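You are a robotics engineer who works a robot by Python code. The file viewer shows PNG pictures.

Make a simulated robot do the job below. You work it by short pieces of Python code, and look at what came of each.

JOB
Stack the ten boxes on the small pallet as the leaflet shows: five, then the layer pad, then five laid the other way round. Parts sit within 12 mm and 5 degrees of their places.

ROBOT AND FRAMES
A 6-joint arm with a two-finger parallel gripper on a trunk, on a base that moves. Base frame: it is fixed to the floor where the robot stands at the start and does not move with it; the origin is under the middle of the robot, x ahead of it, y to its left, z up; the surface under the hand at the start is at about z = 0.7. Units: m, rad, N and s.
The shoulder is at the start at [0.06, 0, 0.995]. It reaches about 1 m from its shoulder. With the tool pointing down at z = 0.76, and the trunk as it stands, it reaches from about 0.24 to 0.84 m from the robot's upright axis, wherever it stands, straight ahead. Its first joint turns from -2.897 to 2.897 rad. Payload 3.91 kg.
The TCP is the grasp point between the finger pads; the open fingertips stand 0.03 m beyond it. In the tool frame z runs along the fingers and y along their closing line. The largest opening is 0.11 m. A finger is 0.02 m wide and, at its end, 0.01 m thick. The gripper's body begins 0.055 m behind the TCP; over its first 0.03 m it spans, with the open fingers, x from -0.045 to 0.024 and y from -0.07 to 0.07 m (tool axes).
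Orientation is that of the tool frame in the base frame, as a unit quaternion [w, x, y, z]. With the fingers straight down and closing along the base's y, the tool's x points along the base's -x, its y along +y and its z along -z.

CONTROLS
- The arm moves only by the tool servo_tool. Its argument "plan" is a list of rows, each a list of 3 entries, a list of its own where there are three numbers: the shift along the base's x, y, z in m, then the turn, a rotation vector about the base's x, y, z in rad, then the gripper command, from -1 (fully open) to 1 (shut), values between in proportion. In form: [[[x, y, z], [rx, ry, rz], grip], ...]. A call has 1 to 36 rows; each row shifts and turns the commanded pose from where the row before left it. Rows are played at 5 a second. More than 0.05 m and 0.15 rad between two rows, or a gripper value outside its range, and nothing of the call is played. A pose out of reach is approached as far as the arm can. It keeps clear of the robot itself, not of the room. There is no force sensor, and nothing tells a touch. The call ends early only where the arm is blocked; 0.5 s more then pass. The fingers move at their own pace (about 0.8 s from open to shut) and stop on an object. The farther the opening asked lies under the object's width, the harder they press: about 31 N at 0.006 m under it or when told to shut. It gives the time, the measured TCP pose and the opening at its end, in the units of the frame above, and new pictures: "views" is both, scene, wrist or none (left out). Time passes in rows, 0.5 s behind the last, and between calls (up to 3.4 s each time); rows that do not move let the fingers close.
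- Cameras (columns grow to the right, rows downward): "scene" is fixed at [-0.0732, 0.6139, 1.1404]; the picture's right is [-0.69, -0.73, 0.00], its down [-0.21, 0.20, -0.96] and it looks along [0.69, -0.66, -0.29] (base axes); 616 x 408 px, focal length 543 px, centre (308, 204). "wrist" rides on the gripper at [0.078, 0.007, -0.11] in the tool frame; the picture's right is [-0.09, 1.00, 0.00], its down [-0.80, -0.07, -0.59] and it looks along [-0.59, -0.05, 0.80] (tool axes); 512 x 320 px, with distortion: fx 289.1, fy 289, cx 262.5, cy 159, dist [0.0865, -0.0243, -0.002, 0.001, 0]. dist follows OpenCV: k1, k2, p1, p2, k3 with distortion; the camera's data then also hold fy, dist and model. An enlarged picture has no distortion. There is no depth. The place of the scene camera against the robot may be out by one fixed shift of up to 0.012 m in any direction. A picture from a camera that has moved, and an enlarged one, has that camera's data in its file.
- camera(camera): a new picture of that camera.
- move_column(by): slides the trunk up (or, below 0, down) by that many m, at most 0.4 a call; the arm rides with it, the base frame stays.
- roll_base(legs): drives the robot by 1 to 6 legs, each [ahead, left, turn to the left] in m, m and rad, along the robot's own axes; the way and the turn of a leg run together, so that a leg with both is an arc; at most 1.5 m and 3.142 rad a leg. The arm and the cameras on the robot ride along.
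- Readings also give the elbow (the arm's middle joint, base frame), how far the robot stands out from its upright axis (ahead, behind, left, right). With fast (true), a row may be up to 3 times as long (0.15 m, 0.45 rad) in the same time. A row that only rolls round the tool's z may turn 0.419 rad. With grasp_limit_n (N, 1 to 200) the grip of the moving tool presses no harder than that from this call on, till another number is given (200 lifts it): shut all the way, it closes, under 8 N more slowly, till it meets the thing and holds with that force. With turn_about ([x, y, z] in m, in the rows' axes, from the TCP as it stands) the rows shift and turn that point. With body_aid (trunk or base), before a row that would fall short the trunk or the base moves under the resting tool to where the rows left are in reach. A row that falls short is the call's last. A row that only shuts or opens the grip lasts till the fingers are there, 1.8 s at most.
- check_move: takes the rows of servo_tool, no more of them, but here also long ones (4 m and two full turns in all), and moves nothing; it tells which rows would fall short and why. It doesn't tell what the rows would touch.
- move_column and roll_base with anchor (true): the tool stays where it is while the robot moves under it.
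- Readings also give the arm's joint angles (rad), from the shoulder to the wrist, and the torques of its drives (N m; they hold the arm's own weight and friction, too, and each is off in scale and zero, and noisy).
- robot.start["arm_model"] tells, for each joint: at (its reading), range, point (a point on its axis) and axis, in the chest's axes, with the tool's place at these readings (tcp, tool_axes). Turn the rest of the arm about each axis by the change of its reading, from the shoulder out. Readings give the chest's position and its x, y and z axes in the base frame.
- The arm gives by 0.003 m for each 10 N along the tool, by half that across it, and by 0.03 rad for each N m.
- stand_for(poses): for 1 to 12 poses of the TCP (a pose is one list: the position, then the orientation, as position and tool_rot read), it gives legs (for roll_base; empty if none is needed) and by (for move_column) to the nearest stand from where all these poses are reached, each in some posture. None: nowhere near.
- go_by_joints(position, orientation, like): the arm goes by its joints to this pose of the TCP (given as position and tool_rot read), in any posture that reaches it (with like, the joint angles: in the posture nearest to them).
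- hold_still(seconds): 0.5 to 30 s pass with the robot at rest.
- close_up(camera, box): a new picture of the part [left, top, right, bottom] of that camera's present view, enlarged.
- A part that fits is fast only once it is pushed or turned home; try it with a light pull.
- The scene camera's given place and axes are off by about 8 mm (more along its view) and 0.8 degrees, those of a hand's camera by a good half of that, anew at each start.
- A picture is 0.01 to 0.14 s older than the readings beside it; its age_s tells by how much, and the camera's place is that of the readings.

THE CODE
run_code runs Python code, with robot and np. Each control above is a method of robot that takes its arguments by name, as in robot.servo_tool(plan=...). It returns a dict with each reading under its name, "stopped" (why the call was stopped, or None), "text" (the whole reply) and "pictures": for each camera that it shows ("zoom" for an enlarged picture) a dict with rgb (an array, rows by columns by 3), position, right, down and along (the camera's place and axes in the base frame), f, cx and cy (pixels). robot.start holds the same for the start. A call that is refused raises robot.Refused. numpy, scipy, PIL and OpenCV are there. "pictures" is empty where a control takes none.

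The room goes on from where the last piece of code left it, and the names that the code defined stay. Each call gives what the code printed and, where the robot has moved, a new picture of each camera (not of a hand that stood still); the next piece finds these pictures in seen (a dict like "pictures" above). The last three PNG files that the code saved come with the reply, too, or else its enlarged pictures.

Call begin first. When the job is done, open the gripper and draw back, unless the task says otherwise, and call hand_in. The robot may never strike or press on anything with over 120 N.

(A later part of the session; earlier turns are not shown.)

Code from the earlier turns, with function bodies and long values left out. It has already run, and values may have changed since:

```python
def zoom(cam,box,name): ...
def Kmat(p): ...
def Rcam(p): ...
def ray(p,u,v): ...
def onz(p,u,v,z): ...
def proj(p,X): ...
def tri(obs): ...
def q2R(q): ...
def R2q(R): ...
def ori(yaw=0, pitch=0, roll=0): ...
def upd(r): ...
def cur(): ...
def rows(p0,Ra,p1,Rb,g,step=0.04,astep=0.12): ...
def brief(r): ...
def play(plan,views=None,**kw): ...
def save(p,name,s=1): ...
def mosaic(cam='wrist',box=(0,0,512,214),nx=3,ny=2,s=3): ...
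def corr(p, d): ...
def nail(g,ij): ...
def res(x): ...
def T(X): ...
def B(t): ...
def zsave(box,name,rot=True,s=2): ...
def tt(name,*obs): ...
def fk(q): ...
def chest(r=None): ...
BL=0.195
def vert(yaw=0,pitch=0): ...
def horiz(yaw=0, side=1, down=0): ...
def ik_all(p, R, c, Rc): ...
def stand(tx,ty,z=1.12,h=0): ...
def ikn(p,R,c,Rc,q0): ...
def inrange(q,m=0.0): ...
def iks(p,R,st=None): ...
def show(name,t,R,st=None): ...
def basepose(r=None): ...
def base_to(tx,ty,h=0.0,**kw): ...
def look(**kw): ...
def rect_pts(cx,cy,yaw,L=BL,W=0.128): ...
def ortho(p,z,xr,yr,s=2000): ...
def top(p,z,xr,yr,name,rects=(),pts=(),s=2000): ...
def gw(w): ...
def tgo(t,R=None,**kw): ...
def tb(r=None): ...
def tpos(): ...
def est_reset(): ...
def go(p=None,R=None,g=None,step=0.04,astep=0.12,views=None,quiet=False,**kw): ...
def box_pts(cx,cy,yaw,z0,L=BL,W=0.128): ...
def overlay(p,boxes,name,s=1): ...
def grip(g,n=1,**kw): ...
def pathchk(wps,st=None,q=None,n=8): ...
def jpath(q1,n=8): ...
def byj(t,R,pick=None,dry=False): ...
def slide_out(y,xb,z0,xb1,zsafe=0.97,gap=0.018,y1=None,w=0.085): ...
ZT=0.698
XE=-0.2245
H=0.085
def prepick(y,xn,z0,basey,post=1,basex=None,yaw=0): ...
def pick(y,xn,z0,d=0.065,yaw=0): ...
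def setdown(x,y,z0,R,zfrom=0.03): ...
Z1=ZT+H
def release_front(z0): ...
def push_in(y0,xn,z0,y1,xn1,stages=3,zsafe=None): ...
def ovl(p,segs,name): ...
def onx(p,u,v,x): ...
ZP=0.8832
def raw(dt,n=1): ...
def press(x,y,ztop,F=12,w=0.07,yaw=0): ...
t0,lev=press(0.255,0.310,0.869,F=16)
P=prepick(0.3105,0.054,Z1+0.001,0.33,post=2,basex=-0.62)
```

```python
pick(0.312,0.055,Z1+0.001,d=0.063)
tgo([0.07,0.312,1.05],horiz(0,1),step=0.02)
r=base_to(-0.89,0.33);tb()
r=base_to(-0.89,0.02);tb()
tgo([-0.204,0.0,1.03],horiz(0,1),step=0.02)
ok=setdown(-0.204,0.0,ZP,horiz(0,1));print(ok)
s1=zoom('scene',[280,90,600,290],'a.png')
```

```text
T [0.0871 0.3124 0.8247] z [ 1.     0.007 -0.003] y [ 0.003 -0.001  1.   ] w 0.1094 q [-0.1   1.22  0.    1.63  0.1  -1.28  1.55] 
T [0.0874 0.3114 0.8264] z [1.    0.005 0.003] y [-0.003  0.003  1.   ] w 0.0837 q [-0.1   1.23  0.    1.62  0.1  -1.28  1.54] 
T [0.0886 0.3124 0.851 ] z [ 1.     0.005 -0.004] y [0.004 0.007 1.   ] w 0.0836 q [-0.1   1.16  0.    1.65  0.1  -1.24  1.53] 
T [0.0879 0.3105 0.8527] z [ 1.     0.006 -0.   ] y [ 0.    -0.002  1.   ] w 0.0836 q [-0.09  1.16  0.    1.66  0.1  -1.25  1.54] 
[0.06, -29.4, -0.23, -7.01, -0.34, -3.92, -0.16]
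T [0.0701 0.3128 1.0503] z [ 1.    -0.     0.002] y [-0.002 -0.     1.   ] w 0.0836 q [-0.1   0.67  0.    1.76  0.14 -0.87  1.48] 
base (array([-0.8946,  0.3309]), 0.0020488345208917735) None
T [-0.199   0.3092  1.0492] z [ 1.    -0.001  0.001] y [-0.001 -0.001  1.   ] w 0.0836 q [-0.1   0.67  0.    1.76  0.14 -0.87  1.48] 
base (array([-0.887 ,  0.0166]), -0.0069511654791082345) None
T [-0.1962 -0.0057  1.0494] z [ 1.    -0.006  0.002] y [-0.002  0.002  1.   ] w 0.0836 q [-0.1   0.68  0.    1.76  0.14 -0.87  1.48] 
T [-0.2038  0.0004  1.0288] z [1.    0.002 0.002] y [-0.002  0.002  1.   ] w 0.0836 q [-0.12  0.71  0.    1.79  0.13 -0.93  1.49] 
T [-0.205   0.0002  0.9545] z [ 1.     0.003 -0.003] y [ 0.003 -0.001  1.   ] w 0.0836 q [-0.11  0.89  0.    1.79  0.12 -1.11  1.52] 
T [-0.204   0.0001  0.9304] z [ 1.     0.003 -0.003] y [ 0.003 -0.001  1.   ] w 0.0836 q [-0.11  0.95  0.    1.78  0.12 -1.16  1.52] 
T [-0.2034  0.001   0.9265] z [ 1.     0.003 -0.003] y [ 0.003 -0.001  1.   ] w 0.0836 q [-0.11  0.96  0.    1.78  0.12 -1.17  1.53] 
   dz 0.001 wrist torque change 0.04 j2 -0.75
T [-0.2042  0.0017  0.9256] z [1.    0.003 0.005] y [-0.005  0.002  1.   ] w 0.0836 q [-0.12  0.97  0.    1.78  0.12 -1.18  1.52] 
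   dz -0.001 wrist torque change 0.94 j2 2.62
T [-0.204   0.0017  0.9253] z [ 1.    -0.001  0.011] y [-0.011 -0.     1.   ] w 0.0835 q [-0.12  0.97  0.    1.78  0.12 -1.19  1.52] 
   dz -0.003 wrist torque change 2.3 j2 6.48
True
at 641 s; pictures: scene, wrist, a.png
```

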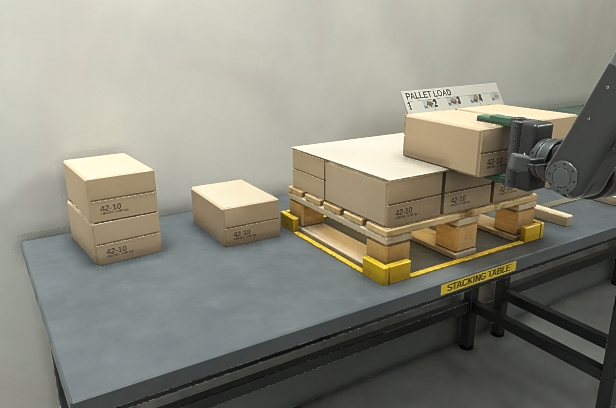

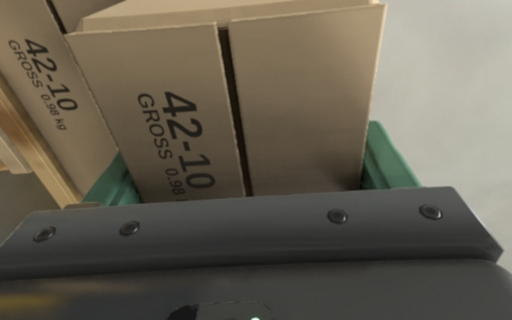

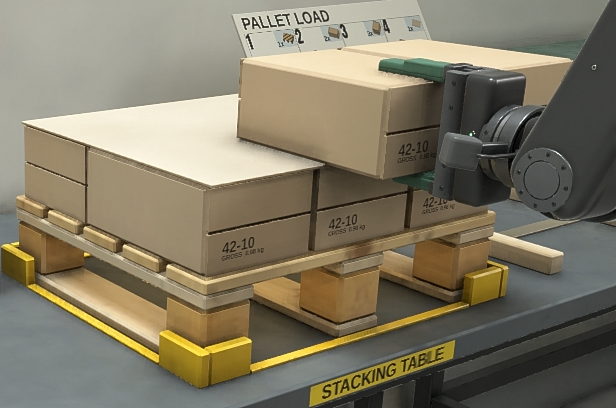

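```python
release_front(ZP)
r=base_to(-0.72,-0.04)
tgo([-0.23,-0.05,1.24],vert(0,5));P=look()
Z2=ZP+H
top(P,Z2,(-0.27,0.0),(-0.24,0.12),'a.png',rects=[(-0.238+BL/2,-0.139,0),(-0.238+BL/2,0,0)],s=2500);
```

```text
T [-0.2041 -0.0009  0.9234] z [ 1.    -0.001  0.003] y [-0.003 -0.003  1.   ] w 0.1099 q [-0.11  0.97  0.    1.78  0.12 -1.18  1.53] 
T [-0.3014  0.002   0.9245] z [ 1.    -0.001 -0.001] y [ 0.001 -0.003  1.   ] w 0.1099 q [-0.15  0.94  0.    2.04  0.15 -1.41  1.55] 
T [-0.3257 -0.0008  1.1205] z [ 1.    -0.002 -0.   ] y [ 0.    -0.004  1.   ] w 0.1099 q [-0.15  0.3   0.    2.05  0.21 -0.79  1.42] 
  joint path min [-0.3258  0.0012  1.0875] max [-0.2334  0.0363  1.18  ]
T [-0.3004  0.0003  1.18  ] z [-0.088 -0.003 -0.996] y [-0.002  1.    -0.003] w 0.1099 q [-0.09  0.54  0.    0.91  0.01  1.78  0.09] 
base (array([-0.719 , -0.0327]), -0.010951165479108238) None
T [-0.228  -0.0474  1.2423] z [-0.088 -0.003 -0.996] y [-0.002  1.    -0.003] w 0.1099 q [-0.13  0.3   0.    1.05  0.01  1.87  0.12]
at 655 s; pictures: scene, wrist, a.png
```

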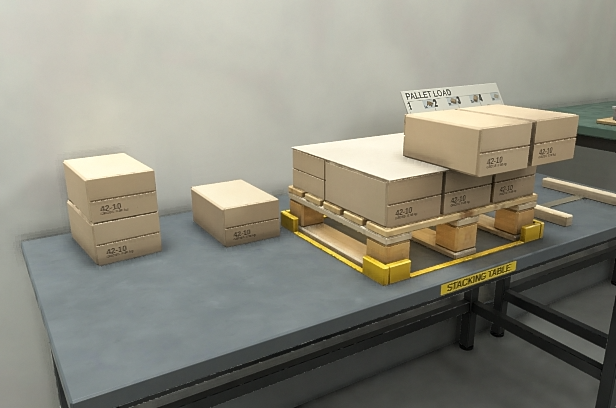

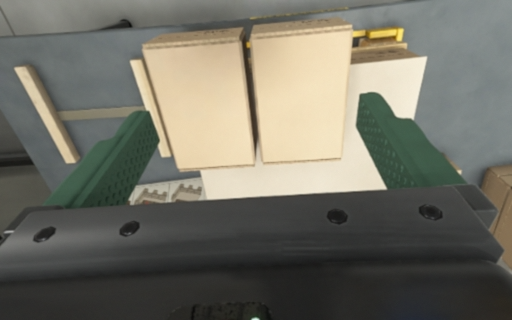

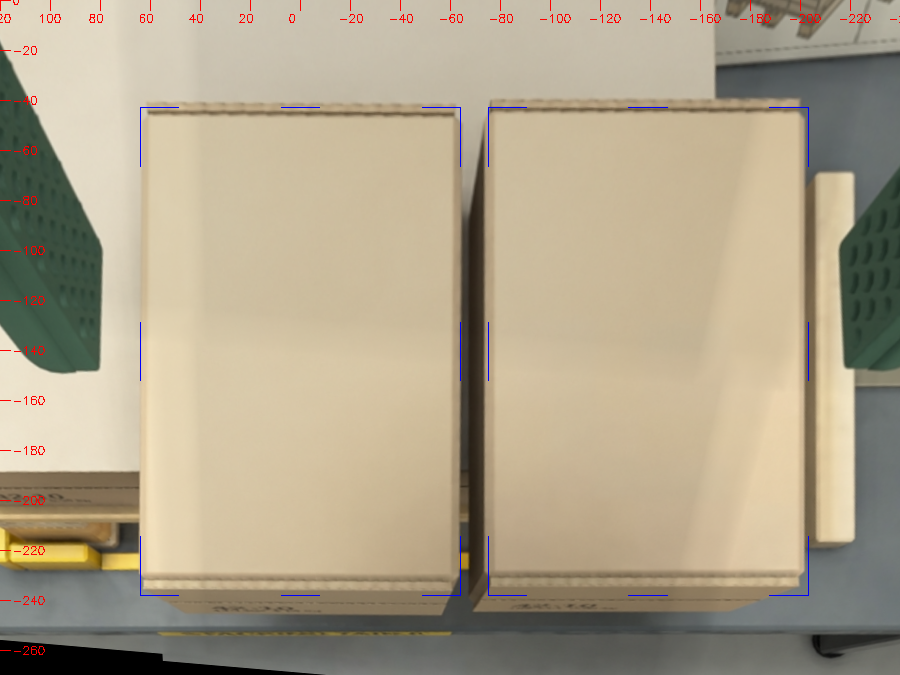

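```python
sa=zoom('scene',[280,125,420,215],'a.png')
push_in(0.0,-0.2355,ZP,0.0,-0.032,stages=5)
sb=zoom('scene',[280,125,420,215],'b.png')
```

```text
T [-0.2663  0.0008  1.0554] z [ 0.002  0.    -1.   ] y [-0.002  1.     0.   ] w 0.0849 q [-0.26  0.26  0.    1.64  0.    1.24  0.26] 
T [-0.2655 -0.0023  0.9331] z [ 0.002  0.002 -1.   ] y [-0.002  1.     0.002] w 0.0849 q [-0.26  0.45  0.    1.8   0.    0.88  0.25] 
T [-0.2473 -0.0004  0.9306] z [ 0.004  0.002 -1.   ] y [0.002 1.    0.002] w 0.0847 q [-0.25  0.48  0.    1.75  0.    0.9   0.25] 
T [-0.2086  0.0008  0.9315] z [ 0.004  0.002 -1.   ] y [0.002 1.    0.002] w 0.0847 q [-0.23  0.55  0.    1.64  0.    0.94  0.23] 
    dtorque [ 0.1 -1.   0.  -0.5  0.  -0.6  0.1]
T [-0.169  -0.0006  0.9306] z [ 0.002  0.    -1.   ] y [0. 1. 0.] w 0.0848 q [-0.21  0.62  0.    1.52  0.    1.    0.21] 
    dtorque [-0.2 -4.1  0.1 -0.4  0.2 -0.4  0.1]
T [-0.1278  0.0004  0.932 ] z [-0.002 -0.004 -1.   ] y [ 0.004  1.    -0.004] w 0.0848 q [-0.2   0.7   0.    1.39 -0.    1.06  0.2 ] 
    dtorque [-1.6 -5.5 -0.  -1.2  0.3 -0.3  0.2]
T [-0.0901  0.0005  0.9308] z [ 0.    -0.004 -1.   ] y [ 0.002  1.    -0.004] w 0.0848 q [-0.18  0.77  0.    1.25 -0.    1.12  0.18] 
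    dtorque [-0.3 -6.8  0.  -0.4  0.2 -0.4  0.1]
T [-0.0502  0.0007  0.9305] z [-0.002 -0.002 -1.   ] y [ 0.002  1.    -0.002] w 0.0848 q [-0.18  0.85  0.    1.1  -0.    1.19  0.17] 
    dtorque [-0.5 -9.  -0.  -1.4  0.2 -0.4  0.1]
T [-0.043  -0.      0.9318] z [ 0.    -0.004 -1.   ] y [ 0.002  1.    -0.004] w 0.0848 q [-0.17  0.87  0.    1.07 -0.    1.21  0.17] 
    dtorque [-0.1 -8.3  0.1 -1.7  0.2 -0.6  0.1]
T [-0.0554  0.0006  0.9329] z [-0.002 -0.002 -1.   ] y [ 0.002  1.    -0.002] w 0.0848 q [-0.18  0.84  0.    1.12 -0.    1.18  0.17] 
T [-0.055  -0.0014  1.052 ] z [-0.002 -0.002 -1.   ] y [ 0.002  1.    -0.002] w 0.0848 q [-0.17  0.73  0.    0.96 -0.    1.46  0.17]
at 670 s; pictures: scene, wrist, a.png, b.png
```

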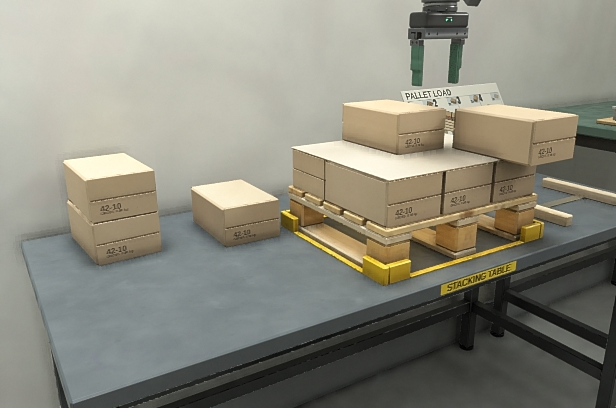

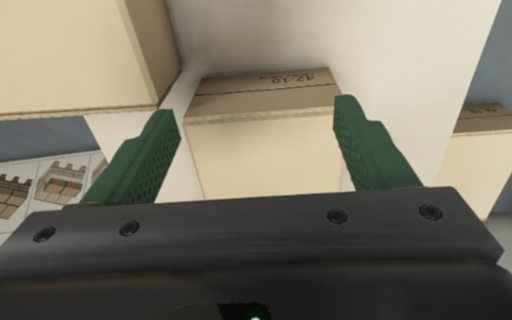

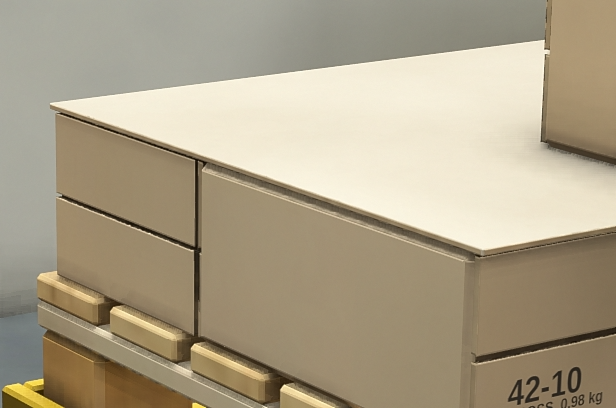

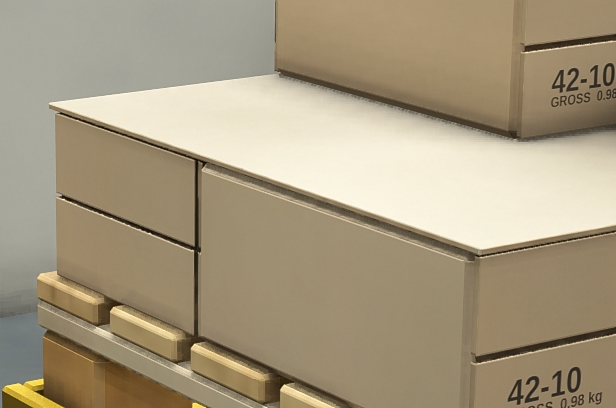

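```python
push_in(-0.1378,-0.2345,ZP,-0.1315,-0.032,stages=5)
tgo([-0.07,-0.05,1.22],vert(0,0),g=-1);P=look()
TG2={6:(0.0655,-0.131,0),7:(0.0655,0,0),8:(0.0655,0.131,0),9:(-0.0975,0.098,90),10:(-0.0975,-0.098,90)}
top(P,Z2,(-0.08,0.2),(-0.23,0.12),'a.png',rects=[TG2[6],TG2[7]],s=2500);
sb=zoom('scene',[280,125,420,215],'b.png')
```

```text
T [-0.2625 -0.137   1.0507] z [ 0.  0. -1.] y [-0.008  1.     0.   ] w 0.0848 q [ 0.08  0.3   0.    1.6   0.    1.24 -0.09] 
T [-0.2653 -0.1375  0.9332] z [-0.002 -0.002 -1.   ] y [ 0.002  1.    -0.002] w 0.0848 q [ 0.09  0.47  0.    1.77  0.    0.9  -0.09] 
T [-0.2476 -0.1382  0.9301] z [-0.004 -0.    -1.   ] y [ 0.002  1.    -0.   ] w 0.0848 q [ 0.08  0.51  0.    1.72  0.    0.92 -0.08] 
T [-0.2076 -0.1357  0.9312] z [-0.002 -0.002 -1.   ] y [ 0.002  1.    -0.002] w 0.0848 q [ 0.07  0.57  0.    1.61  0.    0.96 -0.07] 
    dtorque [ 0.2 -2.3  0.2 -1.9 -0.3 -0.7 -0.1]
T [-0.1687 -0.135   0.9324] z [ 0.001  0.006 -1.   ] y [-0.006  1.     0.006] w 0.0848 q [ 0.07  0.64  0.    1.48  0.01  1.02 -0.08] 
    dtorque [-0.  -3.6 -0.  -2.3 -0.1 -0.8 -0.1]
T [-0.1283 -0.1344  0.9313] z [-0.002 -0.    -1.   ] y [-0.006  1.    -0.   ] w 0.0848 q [ 0.06  0.71  0.    1.36  0.    1.07 -0.07] 
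    dtorque [-0.9 -4.5 -0.1 -2.5 -0.1 -0.8  0. ]
T [-0.0889 -0.1328  0.9312] z [-0.     0.002 -1.   ] y [0.004 1.    0.002] w 0.0848 q [ 0.05  0.78  0.    1.22  0.    1.13 -0.05] 
    dtorque [-0.6 -6.5  0.  -1.9 -0.  -0.8 -0. ]
T [-0.0515 -0.1308  0.9312] z [-0.002  0.002 -1.   ] y [0.006 1.    0.002] w 0.0848 q [ 0.04  0.86  0.    1.08  0.    1.2  -0.04] 
    dtorque [-0.9 -9.5  0.  -3.  -0.2 -0.8 -0. ]
T [-0.0414 -0.1321  0.9315] z [-0.     0.002 -1.   ] y [-0.002  1.     0.002] w 0.0848 q [ 0.04  0.88  0.    1.04  0.    1.22 -0.05] 
    dtorque [-1.6 -7.8  0.2 -3.1  0.1 -1.  -0. ]
T [-0.056  -0.1313  0.9318] z [ 0.002  0.002 -1.   ] y [-0.002  1.     0.002] w 0.0848 q [ 0.04  0.85  0.    1.1   0.    1.19 -0.05] 
T [-0.057  -0.1314  1.0535] z [-0.     0.002 -1.   ] y [-0.002  1.     0.002] w 0.0848 q [ 0.04  0.74  0.    0.94  0.    1.46 -0.05] 
T [-0.0683 -0.0512  1.2202] z [ 0.002 -0.002 -1.   ] y [-0.002  1.    -0.002] w 0.1098 q [-0.09  0.67  0.    0.59 -0.    1.88  0.08]
at 687 s; pictures: scene, wrist, a.png, b.png
```

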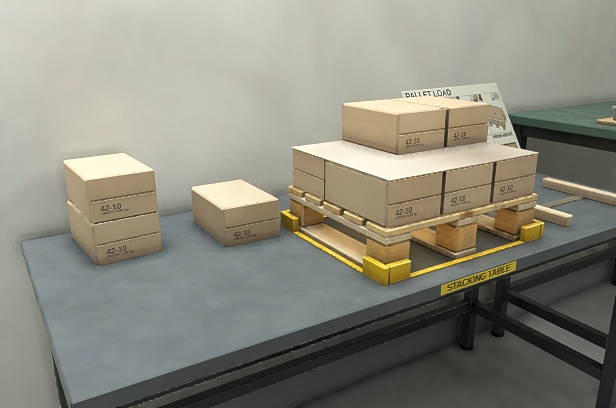

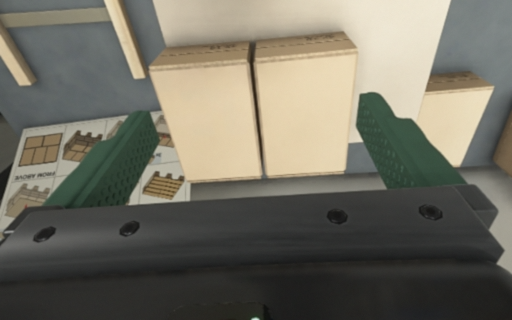

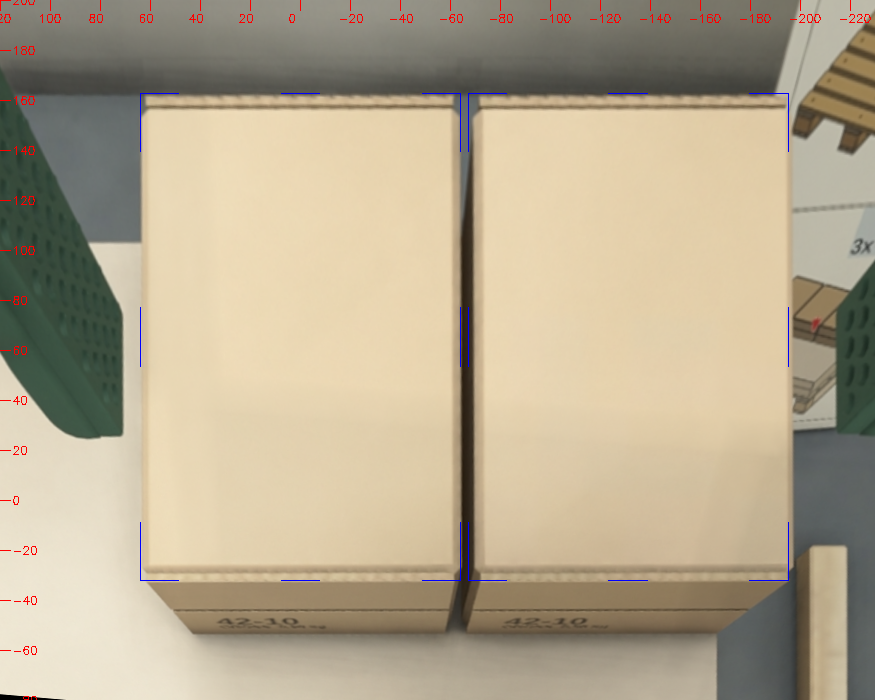

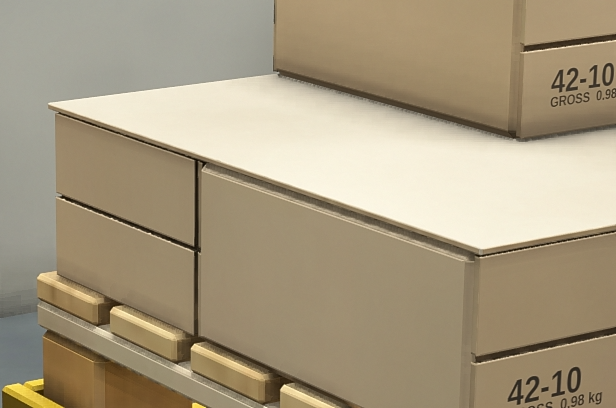

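```python
tgo([-0.2,-0.04,1.15],vert(0,0))
r=base_to(-0.70,0.37)
r=base_to(-0.54,0.37);tb()
tgo([0.14,0.33,1.02],vert(0,5));P=look()
top(P,Z1+.001,(0.08,0.36),(0.2,0.5),'a.png',rects=[(0.223,0.313,-0.5)],s=2500);
t0,lev=press(0.225,0.313,Z1+0.001,F=14)
for i in range(3):
    r=raw([-0.03,0.005,0],5);tb();print(np.array(r['joint torques'])-t0)
raw([0,0,0.015],3);raw([0,0,0.04],1);tb()
tgo([0.06,0.34,1.04],vert(0,5),g=-1);P=look()
top(P,Z1+.001,(0.0,0.33),(0.2,0.5),'b.png',rects=[(0.223-0.08,0.328,-0.5)],s=2500);
```

```text
T [-0.1994 -0.0386  1.148 ] z [ 0.004 -0.002 -1.   ] y [-0.002  1.    -0.002] w 0.1098 q [-0.14  0.34  0.    1.27 -0.    1.53  0.13] 
base (array([-0.7044,  0.3677]), -0.0009511654791082291) None
base (array([-0.5426,  0.3698]), -0.004951165479108233) None
T [-0.0214  0.3682  1.149 ] z [ 0.002 -0.002 -1.   ] y [-0.004  1.    -0.002] w 0.1098 q [-0.14  0.34  0.    1.27 -0.    1.53  0.13] 
T [0.1425 0.3324 1.0206] z [-0.086  0.001 -0.996] y [0.    1.    0.001] w 0.1098 q [-0.04  0.84  0.    0.86  0.    1.54  0.04] 
T [0.2217 0.3137 0.8543] z [-0.     0.004 -1.   ] y [0.002 1.    0.004] w 0.0695 q [-0.01  1.15  0.    0.72  0.    1.27  0.01] 
T [0.2239 0.3128 0.8191] z [ 0.002  0.004 -1.   ] y [0.002 1.    0.004] w 0.0695 q [-0.01  1.2   0.    0.72  0.    1.22  0.01] 
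   z 0.8171 F -0.3
   z 0.8154 F -0.5
   z 0.8151 F -0.1
   z 0.8149 F 3.3
   z 0.8147 F 4.6
   z 0.8137 F 7.2
   z 0.8136 F 9.4
   z 0.8134 F 13.0
   z 0.8132 F 17.2
T [0.2002 0.3159 0.815 ] z [ 0.01  -0.001 -1.   ] y [ 0.     1.    -0.001] w 0.0694 q [-0.02  1.14  0.    0.86  0.    1.12  0.02] 
[-0.74 11.51  0.01  8.33  1.28  1.69 -0.05]
T [0.1677 0.321  0.814 ] z [ 0.004  0.    -1.   ] y [0. 1. 0.] w 0.0693 q [-0.03  1.09  0.    1.    0.    1.05  0.02] 
[-0.79 13.22  0.01  6.42  1.45  0.81 -0.14]
T [0.1375 0.3268 0.814 ] z [ 0.006  0.001 -1.   ] y [0.    1.    0.001] w 0.0694 q [-0.04  1.03  0.    1.13  0.    0.98  0.04] 
[-0.49 15.38  0.04  7.85  1.37  0.85 -0.06]
T [0.1353 0.3274 0.861 ] z [ 0.  0. -1.] y [-0.002  1.     0.   ] w 0.0699 q [-0.04  0.95  0.    1.12  0.    1.06  0.04] 
T [0.0602 0.341  1.0406] z [-0.09  -0.002 -0.996] y [-0.002  1.    -0.001] w 0.1098 q [-0.07  0.63  0.    1.15  0.    1.44  0.06]
at 708 s; pictures: scene, wrist, a.png, b.png
```

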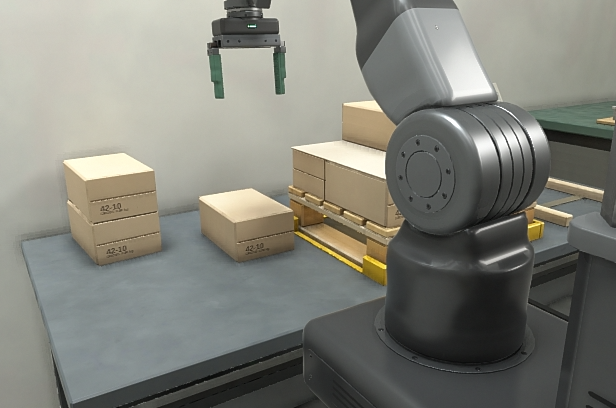

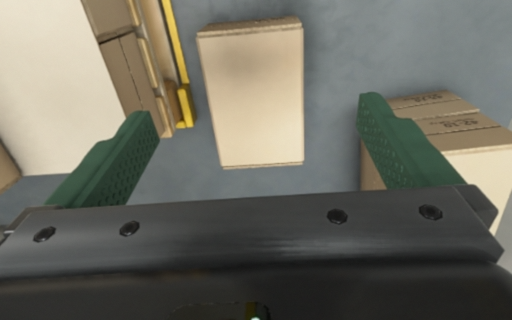

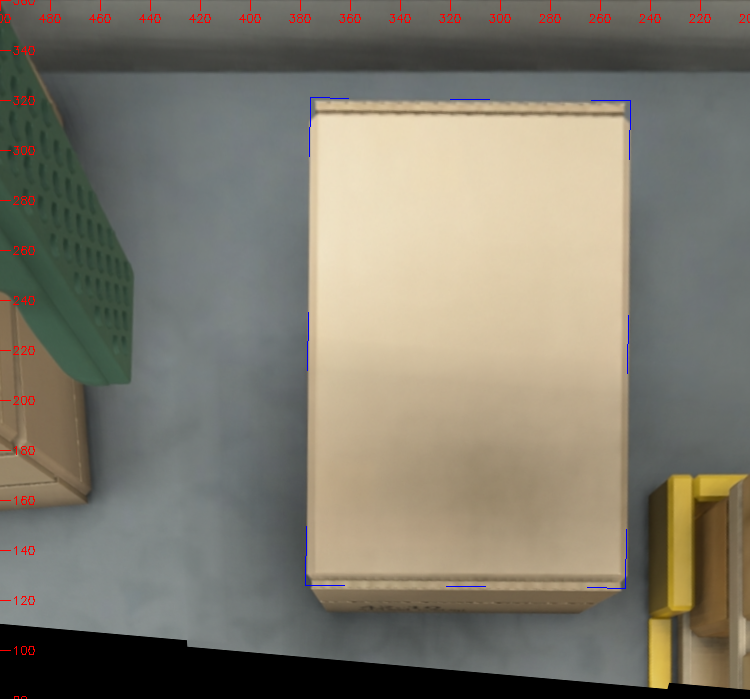

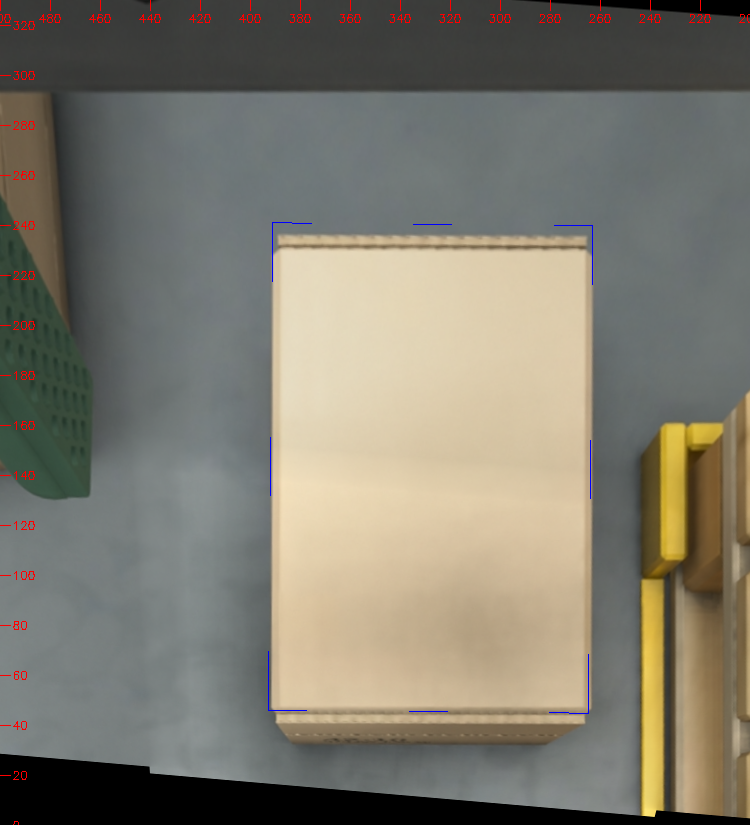

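```python
slide_out(0.327,0.236,ZT,0.04,y1=0.345,zsafe=0.93)
r=base_to(-0.67,0.33);tb()
slide_out(0.345,0.04,ZT,XE-0.071+BL,zsafe=0.93)
tgo([-0.27,0.35,1.05],vert(0,10),g=-1);P2=look()
top(P2,Z1+.001,(-0.33,-0.05),(0.2,0.5),'a.png',rects=[(XE-0.071+BL/2,0.345,0)],s=2500);
```

```text
T [0.2623 0.3254 0.9299] z [-0.     0.002 -1.   ] y [0.    1.    0.002] w 0.0847 q [-0.03  1.2   0.    0.4   0.    1.54  0.02] 
T [0.265  0.3252 0.7466] z [-0.     0.002 -1.   ] y [0.    1.    0.002] w 0.0847 q [-0.03  1.41  0.    0.48  0.    1.25  0.02] 
T [0.0619 0.3437 0.7481] z [-0.     0.002 -1.   ] y [-0.002  1.     0.002] w 0.0847 q [-0.07  1.03  0.    1.41  0.    0.7   0.07] 
T [0.0496 0.3453 0.7479] z [-0.     0.002 -1.   ] y [0.    1.    0.002] w 0.0847 q [-0.08  1.01  0.    1.45  0.    0.68  0.07] 
T [0.0614 0.3442 0.7469] z [-0.     0.002 -1.   ] y [0.    1.    0.002] w 0.0847 q [-0.08  1.03  0.    1.41  0.    0.7   0.07] 
T [0.0628 0.344  0.9317] z [-0.     0.002 -1.   ] y [0.    1.    0.002] w 0.0847 q [-0.07  0.72  0.    1.34  0.    1.08  0.07] 
base (array([-0.6735,  0.3286]), -0.0009511654791082291) None
T [-0.0648  0.3036  0.931 ] z [-0.     0.002 -1.   ] y [0.002 1.    0.002] w 0.0847 q [-0.07  0.72  0.    1.34  0.    1.08  0.07] 
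T [0.0668 0.3478 0.9294] z [-0.     0.002 -1.   ] y [0.002 1.    0.002] w 0.0847 q [-0.12  1.    0.    0.81  0.    1.33  0.12] 
T [0.0689 0.3439 0.7469] z [-0.     0.002 -1.   ] y [0.002 1.    0.002] w 0.0847 q [-0.12  1.24  0.    0.87  0.    1.03  0.11] 
T [-0.081   0.343   0.7477] z [-0.     0.002 -1.   ] y [0.002 1.    0.002] w 0.0847 q [-0.15  1.01  0.    1.45  0.    0.68  0.14] 
T [-0.0903  0.3435  0.7489] z [-0.     0.002 -1.   ] y [0.    1.    0.002] w 0.0847 q [-0.15  1.    0.    1.49  0.    0.65  0.15] 
T [-0.0783  0.3441  0.7488] z [-0.     0.002 -1.   ] y [0.002 1.    0.002] w 0.0847 q [-0.15  1.01  0.    1.45  0.    0.68  0.14] 
T [-0.0798  0.345   0.928 ] z [-0.     0.002 -1.   ] y [0.002 1.    0.002] w 0.0847 q [-0.15  0.7   0.    1.4   0.    1.05  0.15] 
T [-0.2694  0.3495  1.0508] z [-0.168 -0.    -0.986] y [-0.005  1.     0.001] w 0.1096 q [-0.23  0.22  0.    1.69  0.04  1.39  0.21]
at 736 s; pictures: scene, wrist, a.png
```

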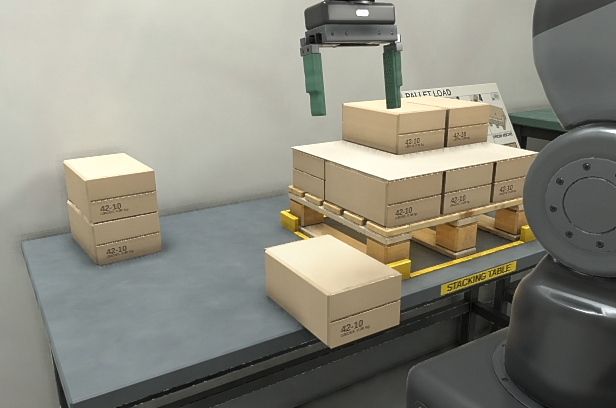

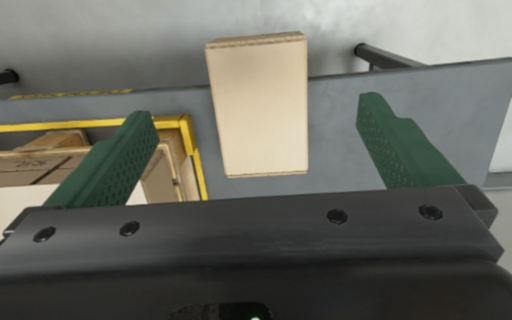

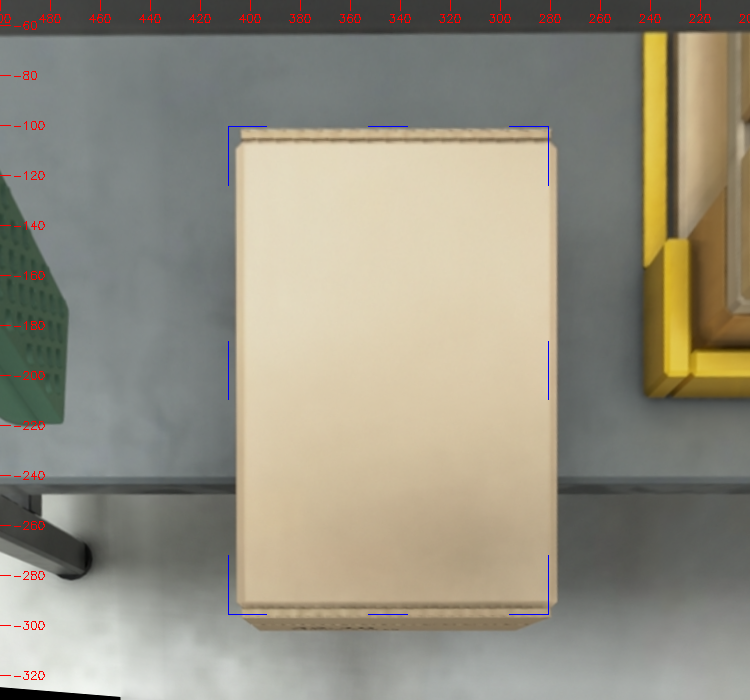

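```python
tgo([-0.22,0.36,1.10],vert(0,0))
P=prepick(0.342,-0.2965,ZT+0.001,0.30,post=2,basex=-0.91)
```

```text
T [-0.2217  0.36    1.102 ] z [ 0.  0. -1.] y [-0.006  1.     0.   ] w 0.1096 q [-0.25  0.21  0.    1.56  0.    1.37  0.24] 
base (array([-0.9109,  0.3028]), -0.004951165479108233) None
  joint path min [-0.4624  0.333   0.986 ] max [-0.3445  0.3981  1.1001]
T [-0.3813  0.3429  1.0203] z [ 1.     0.001 -0.003] y [0.003 0.001 1.   ] w 0.1096 q [-0.38  0.58  0.    2.17  0.4  -1.2   1.42] 
  [-0.3515, 0.342, 0.7414999999999999] [-0.34  1.48  0.    1.83  0.34 -1.73  1.63] elbow [-0.45  0.44  1.08] j6 [-0.556  0.342  0.741]
  [-0.26149999999999995, 0.342, 0.7414999999999999] [-0.27  1.42  0.    1.63  0.26 -1.49  1.55] elbow [-0.45  0.41  1.11] j6 [-0.466  0.342  0.741]
T [-0.3521  0.3401  0.7417] z [ 1.    -0.001  0.003] y [-0.003 -0.003  1.   ] w 0.1096 q [-0.34  1.48  0.    1.84  0.34 -1.74  1.63]
at 745 s; pictures: scene, wrist, a.png
```

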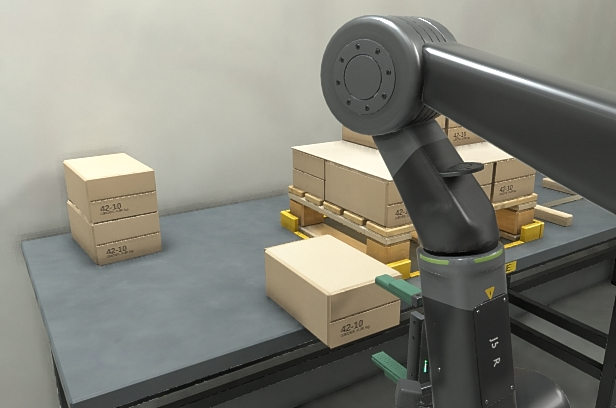

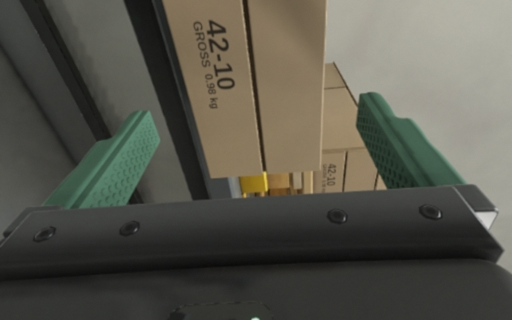

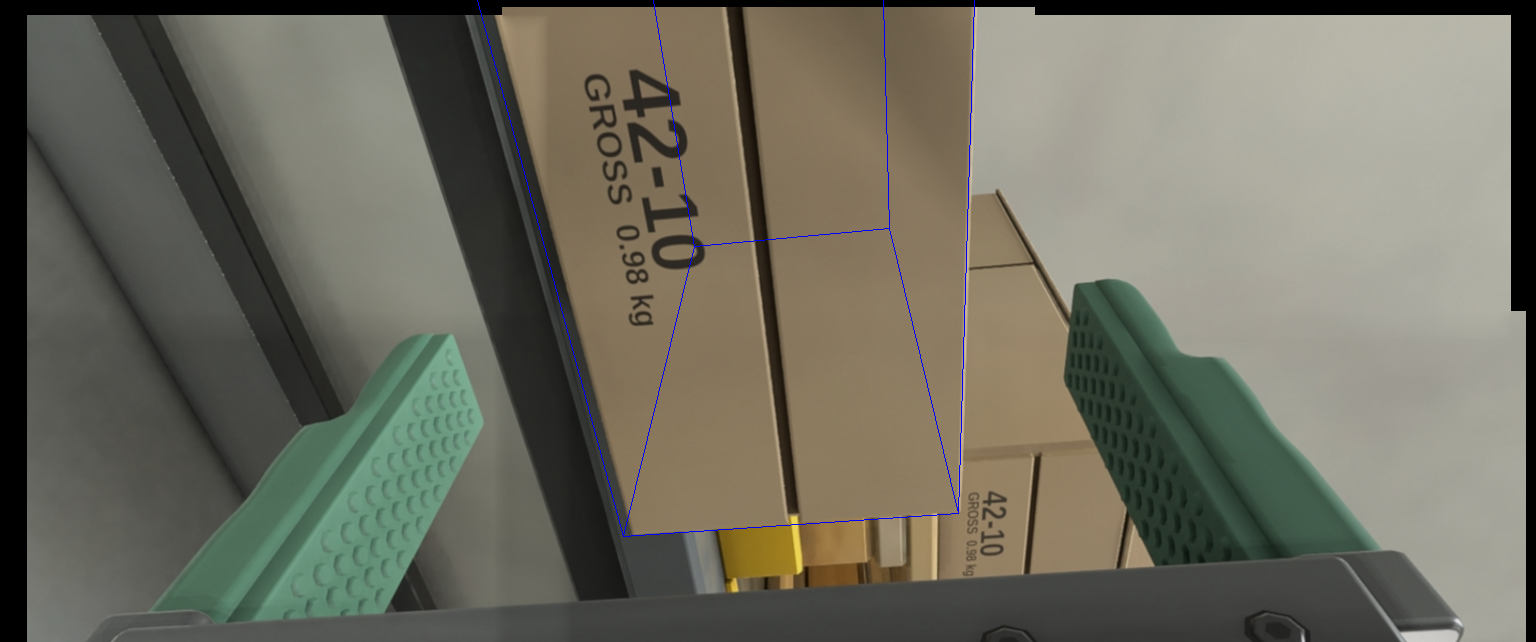

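```python
pick(0.3415,-0.2965,ZT+0.001,d=0.064)
tgo([-0.262,0.3415,1.02],horiz(0,1),step=0.02)
r=base_to(-0.89,0.11);tb()
tgo([-0.204,0.138,1.0],horiz(0,1),step=0.02)
ok=setdown(-0.204,0.138,ZP,horiz(0,1));print(ok)
assert ok
release_front(ZP)
r=base_to(-0.72,0.10)
tgo([-0.21,0.11,1.24],vert(0,3));P=look()
top(P,Z2,(-0.27,0.05),(-0.1,0.25),'a.png',rects=[(-0.238+BL/2,0.138,0),TG2[7]],s=2500);
```

```text
T [-0.26    0.3428  0.741 ] z [ 1.    -0.002  0.002] y [-0.002 -0.004  1.   ] w 0.1096 q [-0.27  1.43  0.    1.63  0.27 -1.49  1.55] 
T [-0.261   0.3421  0.7421] z [ 1.    -0.001  0.003] y [-0.003  0.001  1.   ] w 0.0838 q [-0.27  1.43  0.    1.63  0.27 -1.49  1.55] 
T [-0.2644  0.3402  0.7657] z [ 1.    -0.001 -0.003] y [0.003 0.003 1.   ] w 0.0836 q [-0.27  1.36  0.    1.68  0.27 -1.48  1.54] 
T [-0.264   0.3421  0.767 ] z [ 1.    -0.001 -0.003] y [0.003 0.003 1.   ] w 0.0836 q [-0.27  1.36  0.    1.68  0.27 -1.47  1.54] 
[0.01, -28.31, -0.13, -3.85, 0.02, -3.76, -0.16]
T [-0.2612  0.3419  1.0184] z [ 1. -0. -0.] y [ 0.    -0.002  1.   ] w 0.0836 q [-0.27  0.7   0.    1.85  0.32 -1.    1.4 ] 
base (array([-0.89 ,  0.109]), -0.00195116547910823) None
T [-0.2399  0.1486  1.0178] z [ 1.    -0.001  0.001] y [-0.001 -0.001  1.   ] w 0.0836 q [-0.27  0.7   0.    1.85  0.32 -1.    1.4 ] 
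T [-0.2034  0.1375  1.001 ] z [ 1.    -0.001  0.001] y [-0.001 -0.001  1.   ] w 0.0836 q [-0.22  0.78  0.    1.76  0.26 -0.99  1.42] 
T [-0.2032  0.1362  0.9549] z [ 1.    -0.001  0.001] y [-0.001 -0.001  1.   ] w 0.0837 q [-0.22  0.89  0.    1.76  0.25 -1.09  1.46] 
T [-0.2054  0.1374  0.9312] z [ 1.    -0.001  0.001] y [-0.001 -0.001  1.   ] w 0.0837 q [-0.22  0.95  0.    1.75  0.24 -1.14  1.47] 
T [-0.2025  0.1378  0.9264] z [ 1.    -0.001  0.001] y [-0.001 -0.001  1.   ] w 0.0837 q [-0.22  0.96  0.    1.75  0.24 -1.15  1.47] 
   dz 0.001 wrist torque change 0.07 j2 0.51
T [-0.2042  0.1394  0.9249] z [ 1.    -0.004  0.002] y [-0.002 -0.     1.   ] w 0.0837 q [-0.23  0.96  0.    1.75  0.25 -1.16  1.47] 
   dz -0.001 wrist torque change 0.33 j2 1.23
T [-0.2043  0.1392  0.9246] z [1.    0.006 0.006] y [-0.006 -0.001  1.   ] w 0.0836 q [-0.22  0.97  0.    1.75  0.23 -1.16  1.48] 
   dz -0.003 wrist torque change 2.08 j2 5.1
True
T [-0.2052  0.1377  0.924 ] z [ 1.     0.005 -0.001] y [ 0.001 -0.001  1.   ] w 0.1096 q [-0.22  0.97  0.    1.75  0.23 -1.16  1.48] 
T [-0.2981  0.1406  0.9259] z [ 1.     0.007 -0.003] y [ 0.003 -0.001  1.   ] w 0.1096 q [-0.29  0.92  0.    2.01  0.28 -1.37  1.52] 
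T [-0.3239  0.1384  1.1197] z [ 1.    -0.002 -0.004] y [ 0.004 -0.002  1.   ] w 0.1096 q [-0.3   0.3   0.    2.    0.43 -0.78  1.26] 
  joint path min [-0.3244  0.1391  1.0919] max [-0.2374  0.2082  1.18  ]
T [-0.2989  0.1386  1.1798] z [-0.085  0.003 -0.996] y [0.001 1.    0.003] w 0.1096 q [-0.18  0.55  0.    0.9   0.02  1.78  0.18] 
base (array([-0.7241,  0.1045]), -0.003951165479108232) None
T [-0.2142  0.1114  1.2422] z [-0.048 -0.003 -0.999] y [ 0.     1.    -0.003] w 0.1096 q [-0.17  0.33  0.    1.02  0.    1.84  0.17]
at 773 s; pictures: scene, wrist, a.png
```

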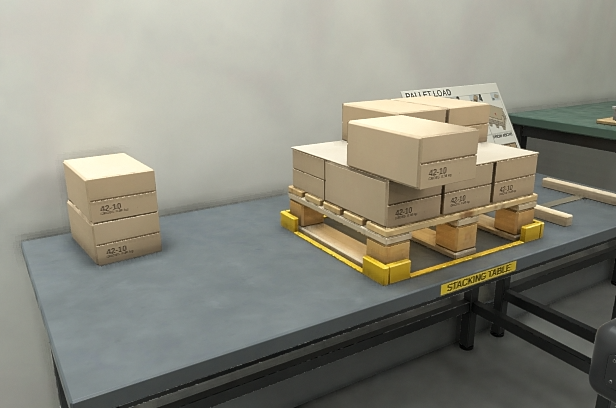

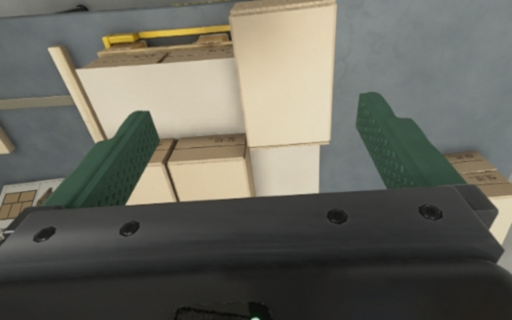

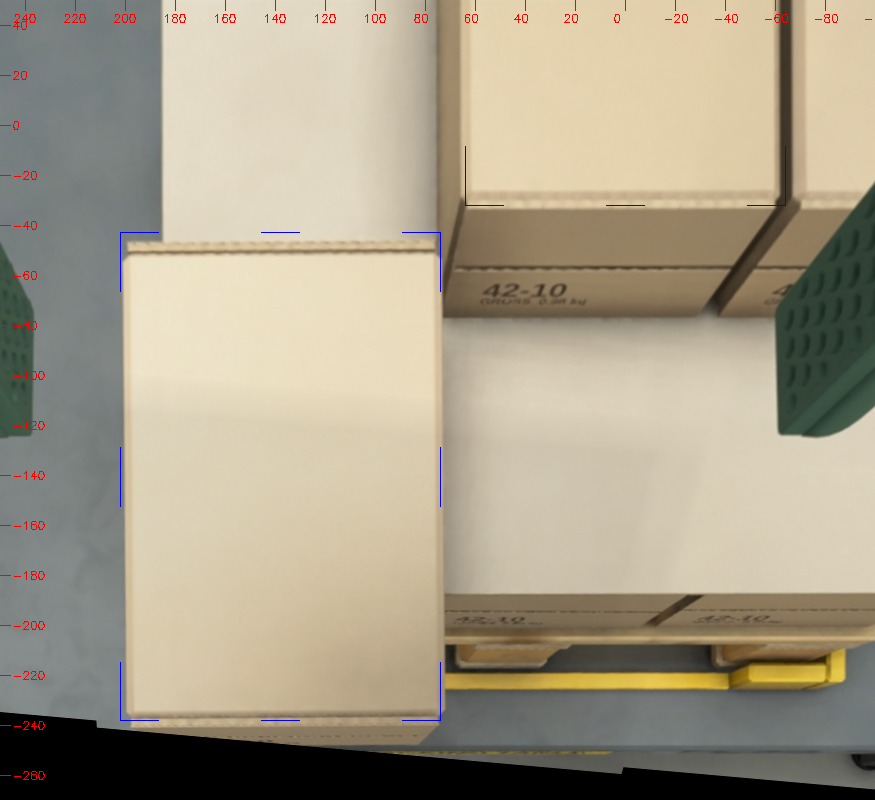

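```python
push_in(0.1365,-0.2405,ZP,0.1315,-0.032,stages=5)
tgo([-0.08,0.05,1.22],vert(0,0),g=-1);P=look()
top(P,Z2,(-0.08,0.2),(-0.23,0.23),'a.png',rects=[TG2[6],TG2[7],TG2[8]],s=2500);
tgo([-0.2,0.1,1.15],vert(0,0))
r=base_to(-0.70,0.58)
r=base_to(-0.53,0.60);tb()
tgo([0.17,0.57,1.12],vert(0,0));P=look()
top(P,.869,(0.12,0.42),(0.42,0.72),'b.png',rects=[(0.275,0.5605,2.5)],s=2500);
top(P,ZT+.001,(0.12,0.26),(0.42,0.72),'c.png',s=2500);
```

```text
T [-0.2729  0.1366  1.0545] z [-0.004 -0.    -1.   ] y [ 0.  1. -0.] w 0.0845 q [-0.26  0.26  0.    1.64  0.    1.24  0.26] 
T [-0.269   0.1361  0.9325] z [-0.006 -0.001 -1.   ] y [ 0.     1.    -0.001] w 0.0845 q [-0.26  0.45  0.    1.8   0.    0.89  0.25] 
T [-0.2518  0.1362  0.9315] z [-0.006  0.001 -1.   ] y [0.    1.    0.001] w 0.0845 q [-0.25  0.48  0.    1.76  0.    0.91  0.24] 
T [-0.2142  0.136   0.9319] z [ 0.    -0.002 -1.   ] y [ 0.     1.    -0.002] w 0.0845 q [-0.23  0.55  0.    1.65 -0.    0.94  0.23] 
    dtorque [ 0.6 -1.7  0.1 -2.8 -0.4 -0.7  0. ]
T [-0.172   0.1348  0.9303] z [ 0.004  0.002 -1.   ] y [-0.002  1.     0.002] w 0.0845 q [-0.2   0.62  0.    1.52  0.    1.    0.2 ] 
    dtorque [ 0.9 -2.8  0.1 -2.8 -0.2 -1.1 -0. ]
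T [-0.1303  0.133   0.9299] z [ 0.004  0.002 -1.   ] y [-0.004  1.     0.002] w 0.0845 q [-0.19  0.7   0.    1.39  0.    1.05  0.18] 
    dtorque [ 0.8 -5.2  0.1 -3.  -0.3 -0.8 -0. ]
T [-0.0914  0.1325  0.9316] z [ 0.006  0.005 -1.   ] y [-0.002  1.     0.005] w 0.0845 q [-0.17  0.77  0.    1.25  0.    1.12  0.16] 
    dtorque [ 0.6 -7.8  0.2 -2.3 -0.3 -0.5 -0.1]
T [-0.0499  0.133   0.9312] z [-0.002 -0.    -1.   ] y [ 0.004  1.    -0.   ] w 0.0845 q [-0.16  0.85  0.    1.09 -0.    1.2   0.16] 
    dtorque [ 0.6 -9.1  0.2 -3.7 -0.5 -0.9  0. ]
T [-0.0423  0.1317  0.9326] z [ 0.    -0.002 -1.   ] y [ 0.006  1.    -0.002] w 0.0845 q [-0.16  0.87  0.    1.06 -0.    1.21  0.16] 
    dtorque [ 0.5 -7.9  0.1 -3.7 -0.3 -1.1  0. ]
T [-0.0565  0.1317  0.9312] z [-0.002 -0.002 -1.   ] y [ 0.006  1.    -0.002] w 0.0845 q [-0.16  0.84  0.    1.12 -0.    1.18  0.17] 
T [-0.0557  0.1296  1.0533] z [-0.002 -0.002 -1.   ] y [-0.004  1.    -0.002] w 0.0845 q [-0.16  0.73  0.    0.95 -0.    1.46  0.16] 
T [-0.0792  0.0488  1.22  ] z [-0.002 -0.002 -1.   ] y [-0.004  1.    -0.002] w 0.1098 q [-0.03  0.65  0.    0.62 -0.    1.87  0.02] 
T [-0.1999  0.1004  1.1513] z [ 0.006  0.005 -1.   ] y [-0.002  1.     0.005] w 0.1098 q [-0.14  0.34  0.    1.26  0.    1.54  0.14] 
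base (array([-0.698 ,  0.5784]), 0.0020488345208917735) None
base (array([-0.5296,  0.6012]), -0.011951165479108239) None
T [-0.0076  0.5945  1.1501] z [ 0.002  0.004 -1.   ] y [0.006 1.    0.004] w 0.1098 q [-0.14  0.34  0.    1.26  0.    1.54  0.14] 
T [0.1683 0.5718 1.1182] z [ 0.004  0.    -1.   ] y [-0.004  1.     0.   ] w 0.1098 q [-0.07  0.78  0.    0.67 -0.    1.68  0.06]
at 797 s; pictures: scene, wrist, a.png, b.png, c.png
```

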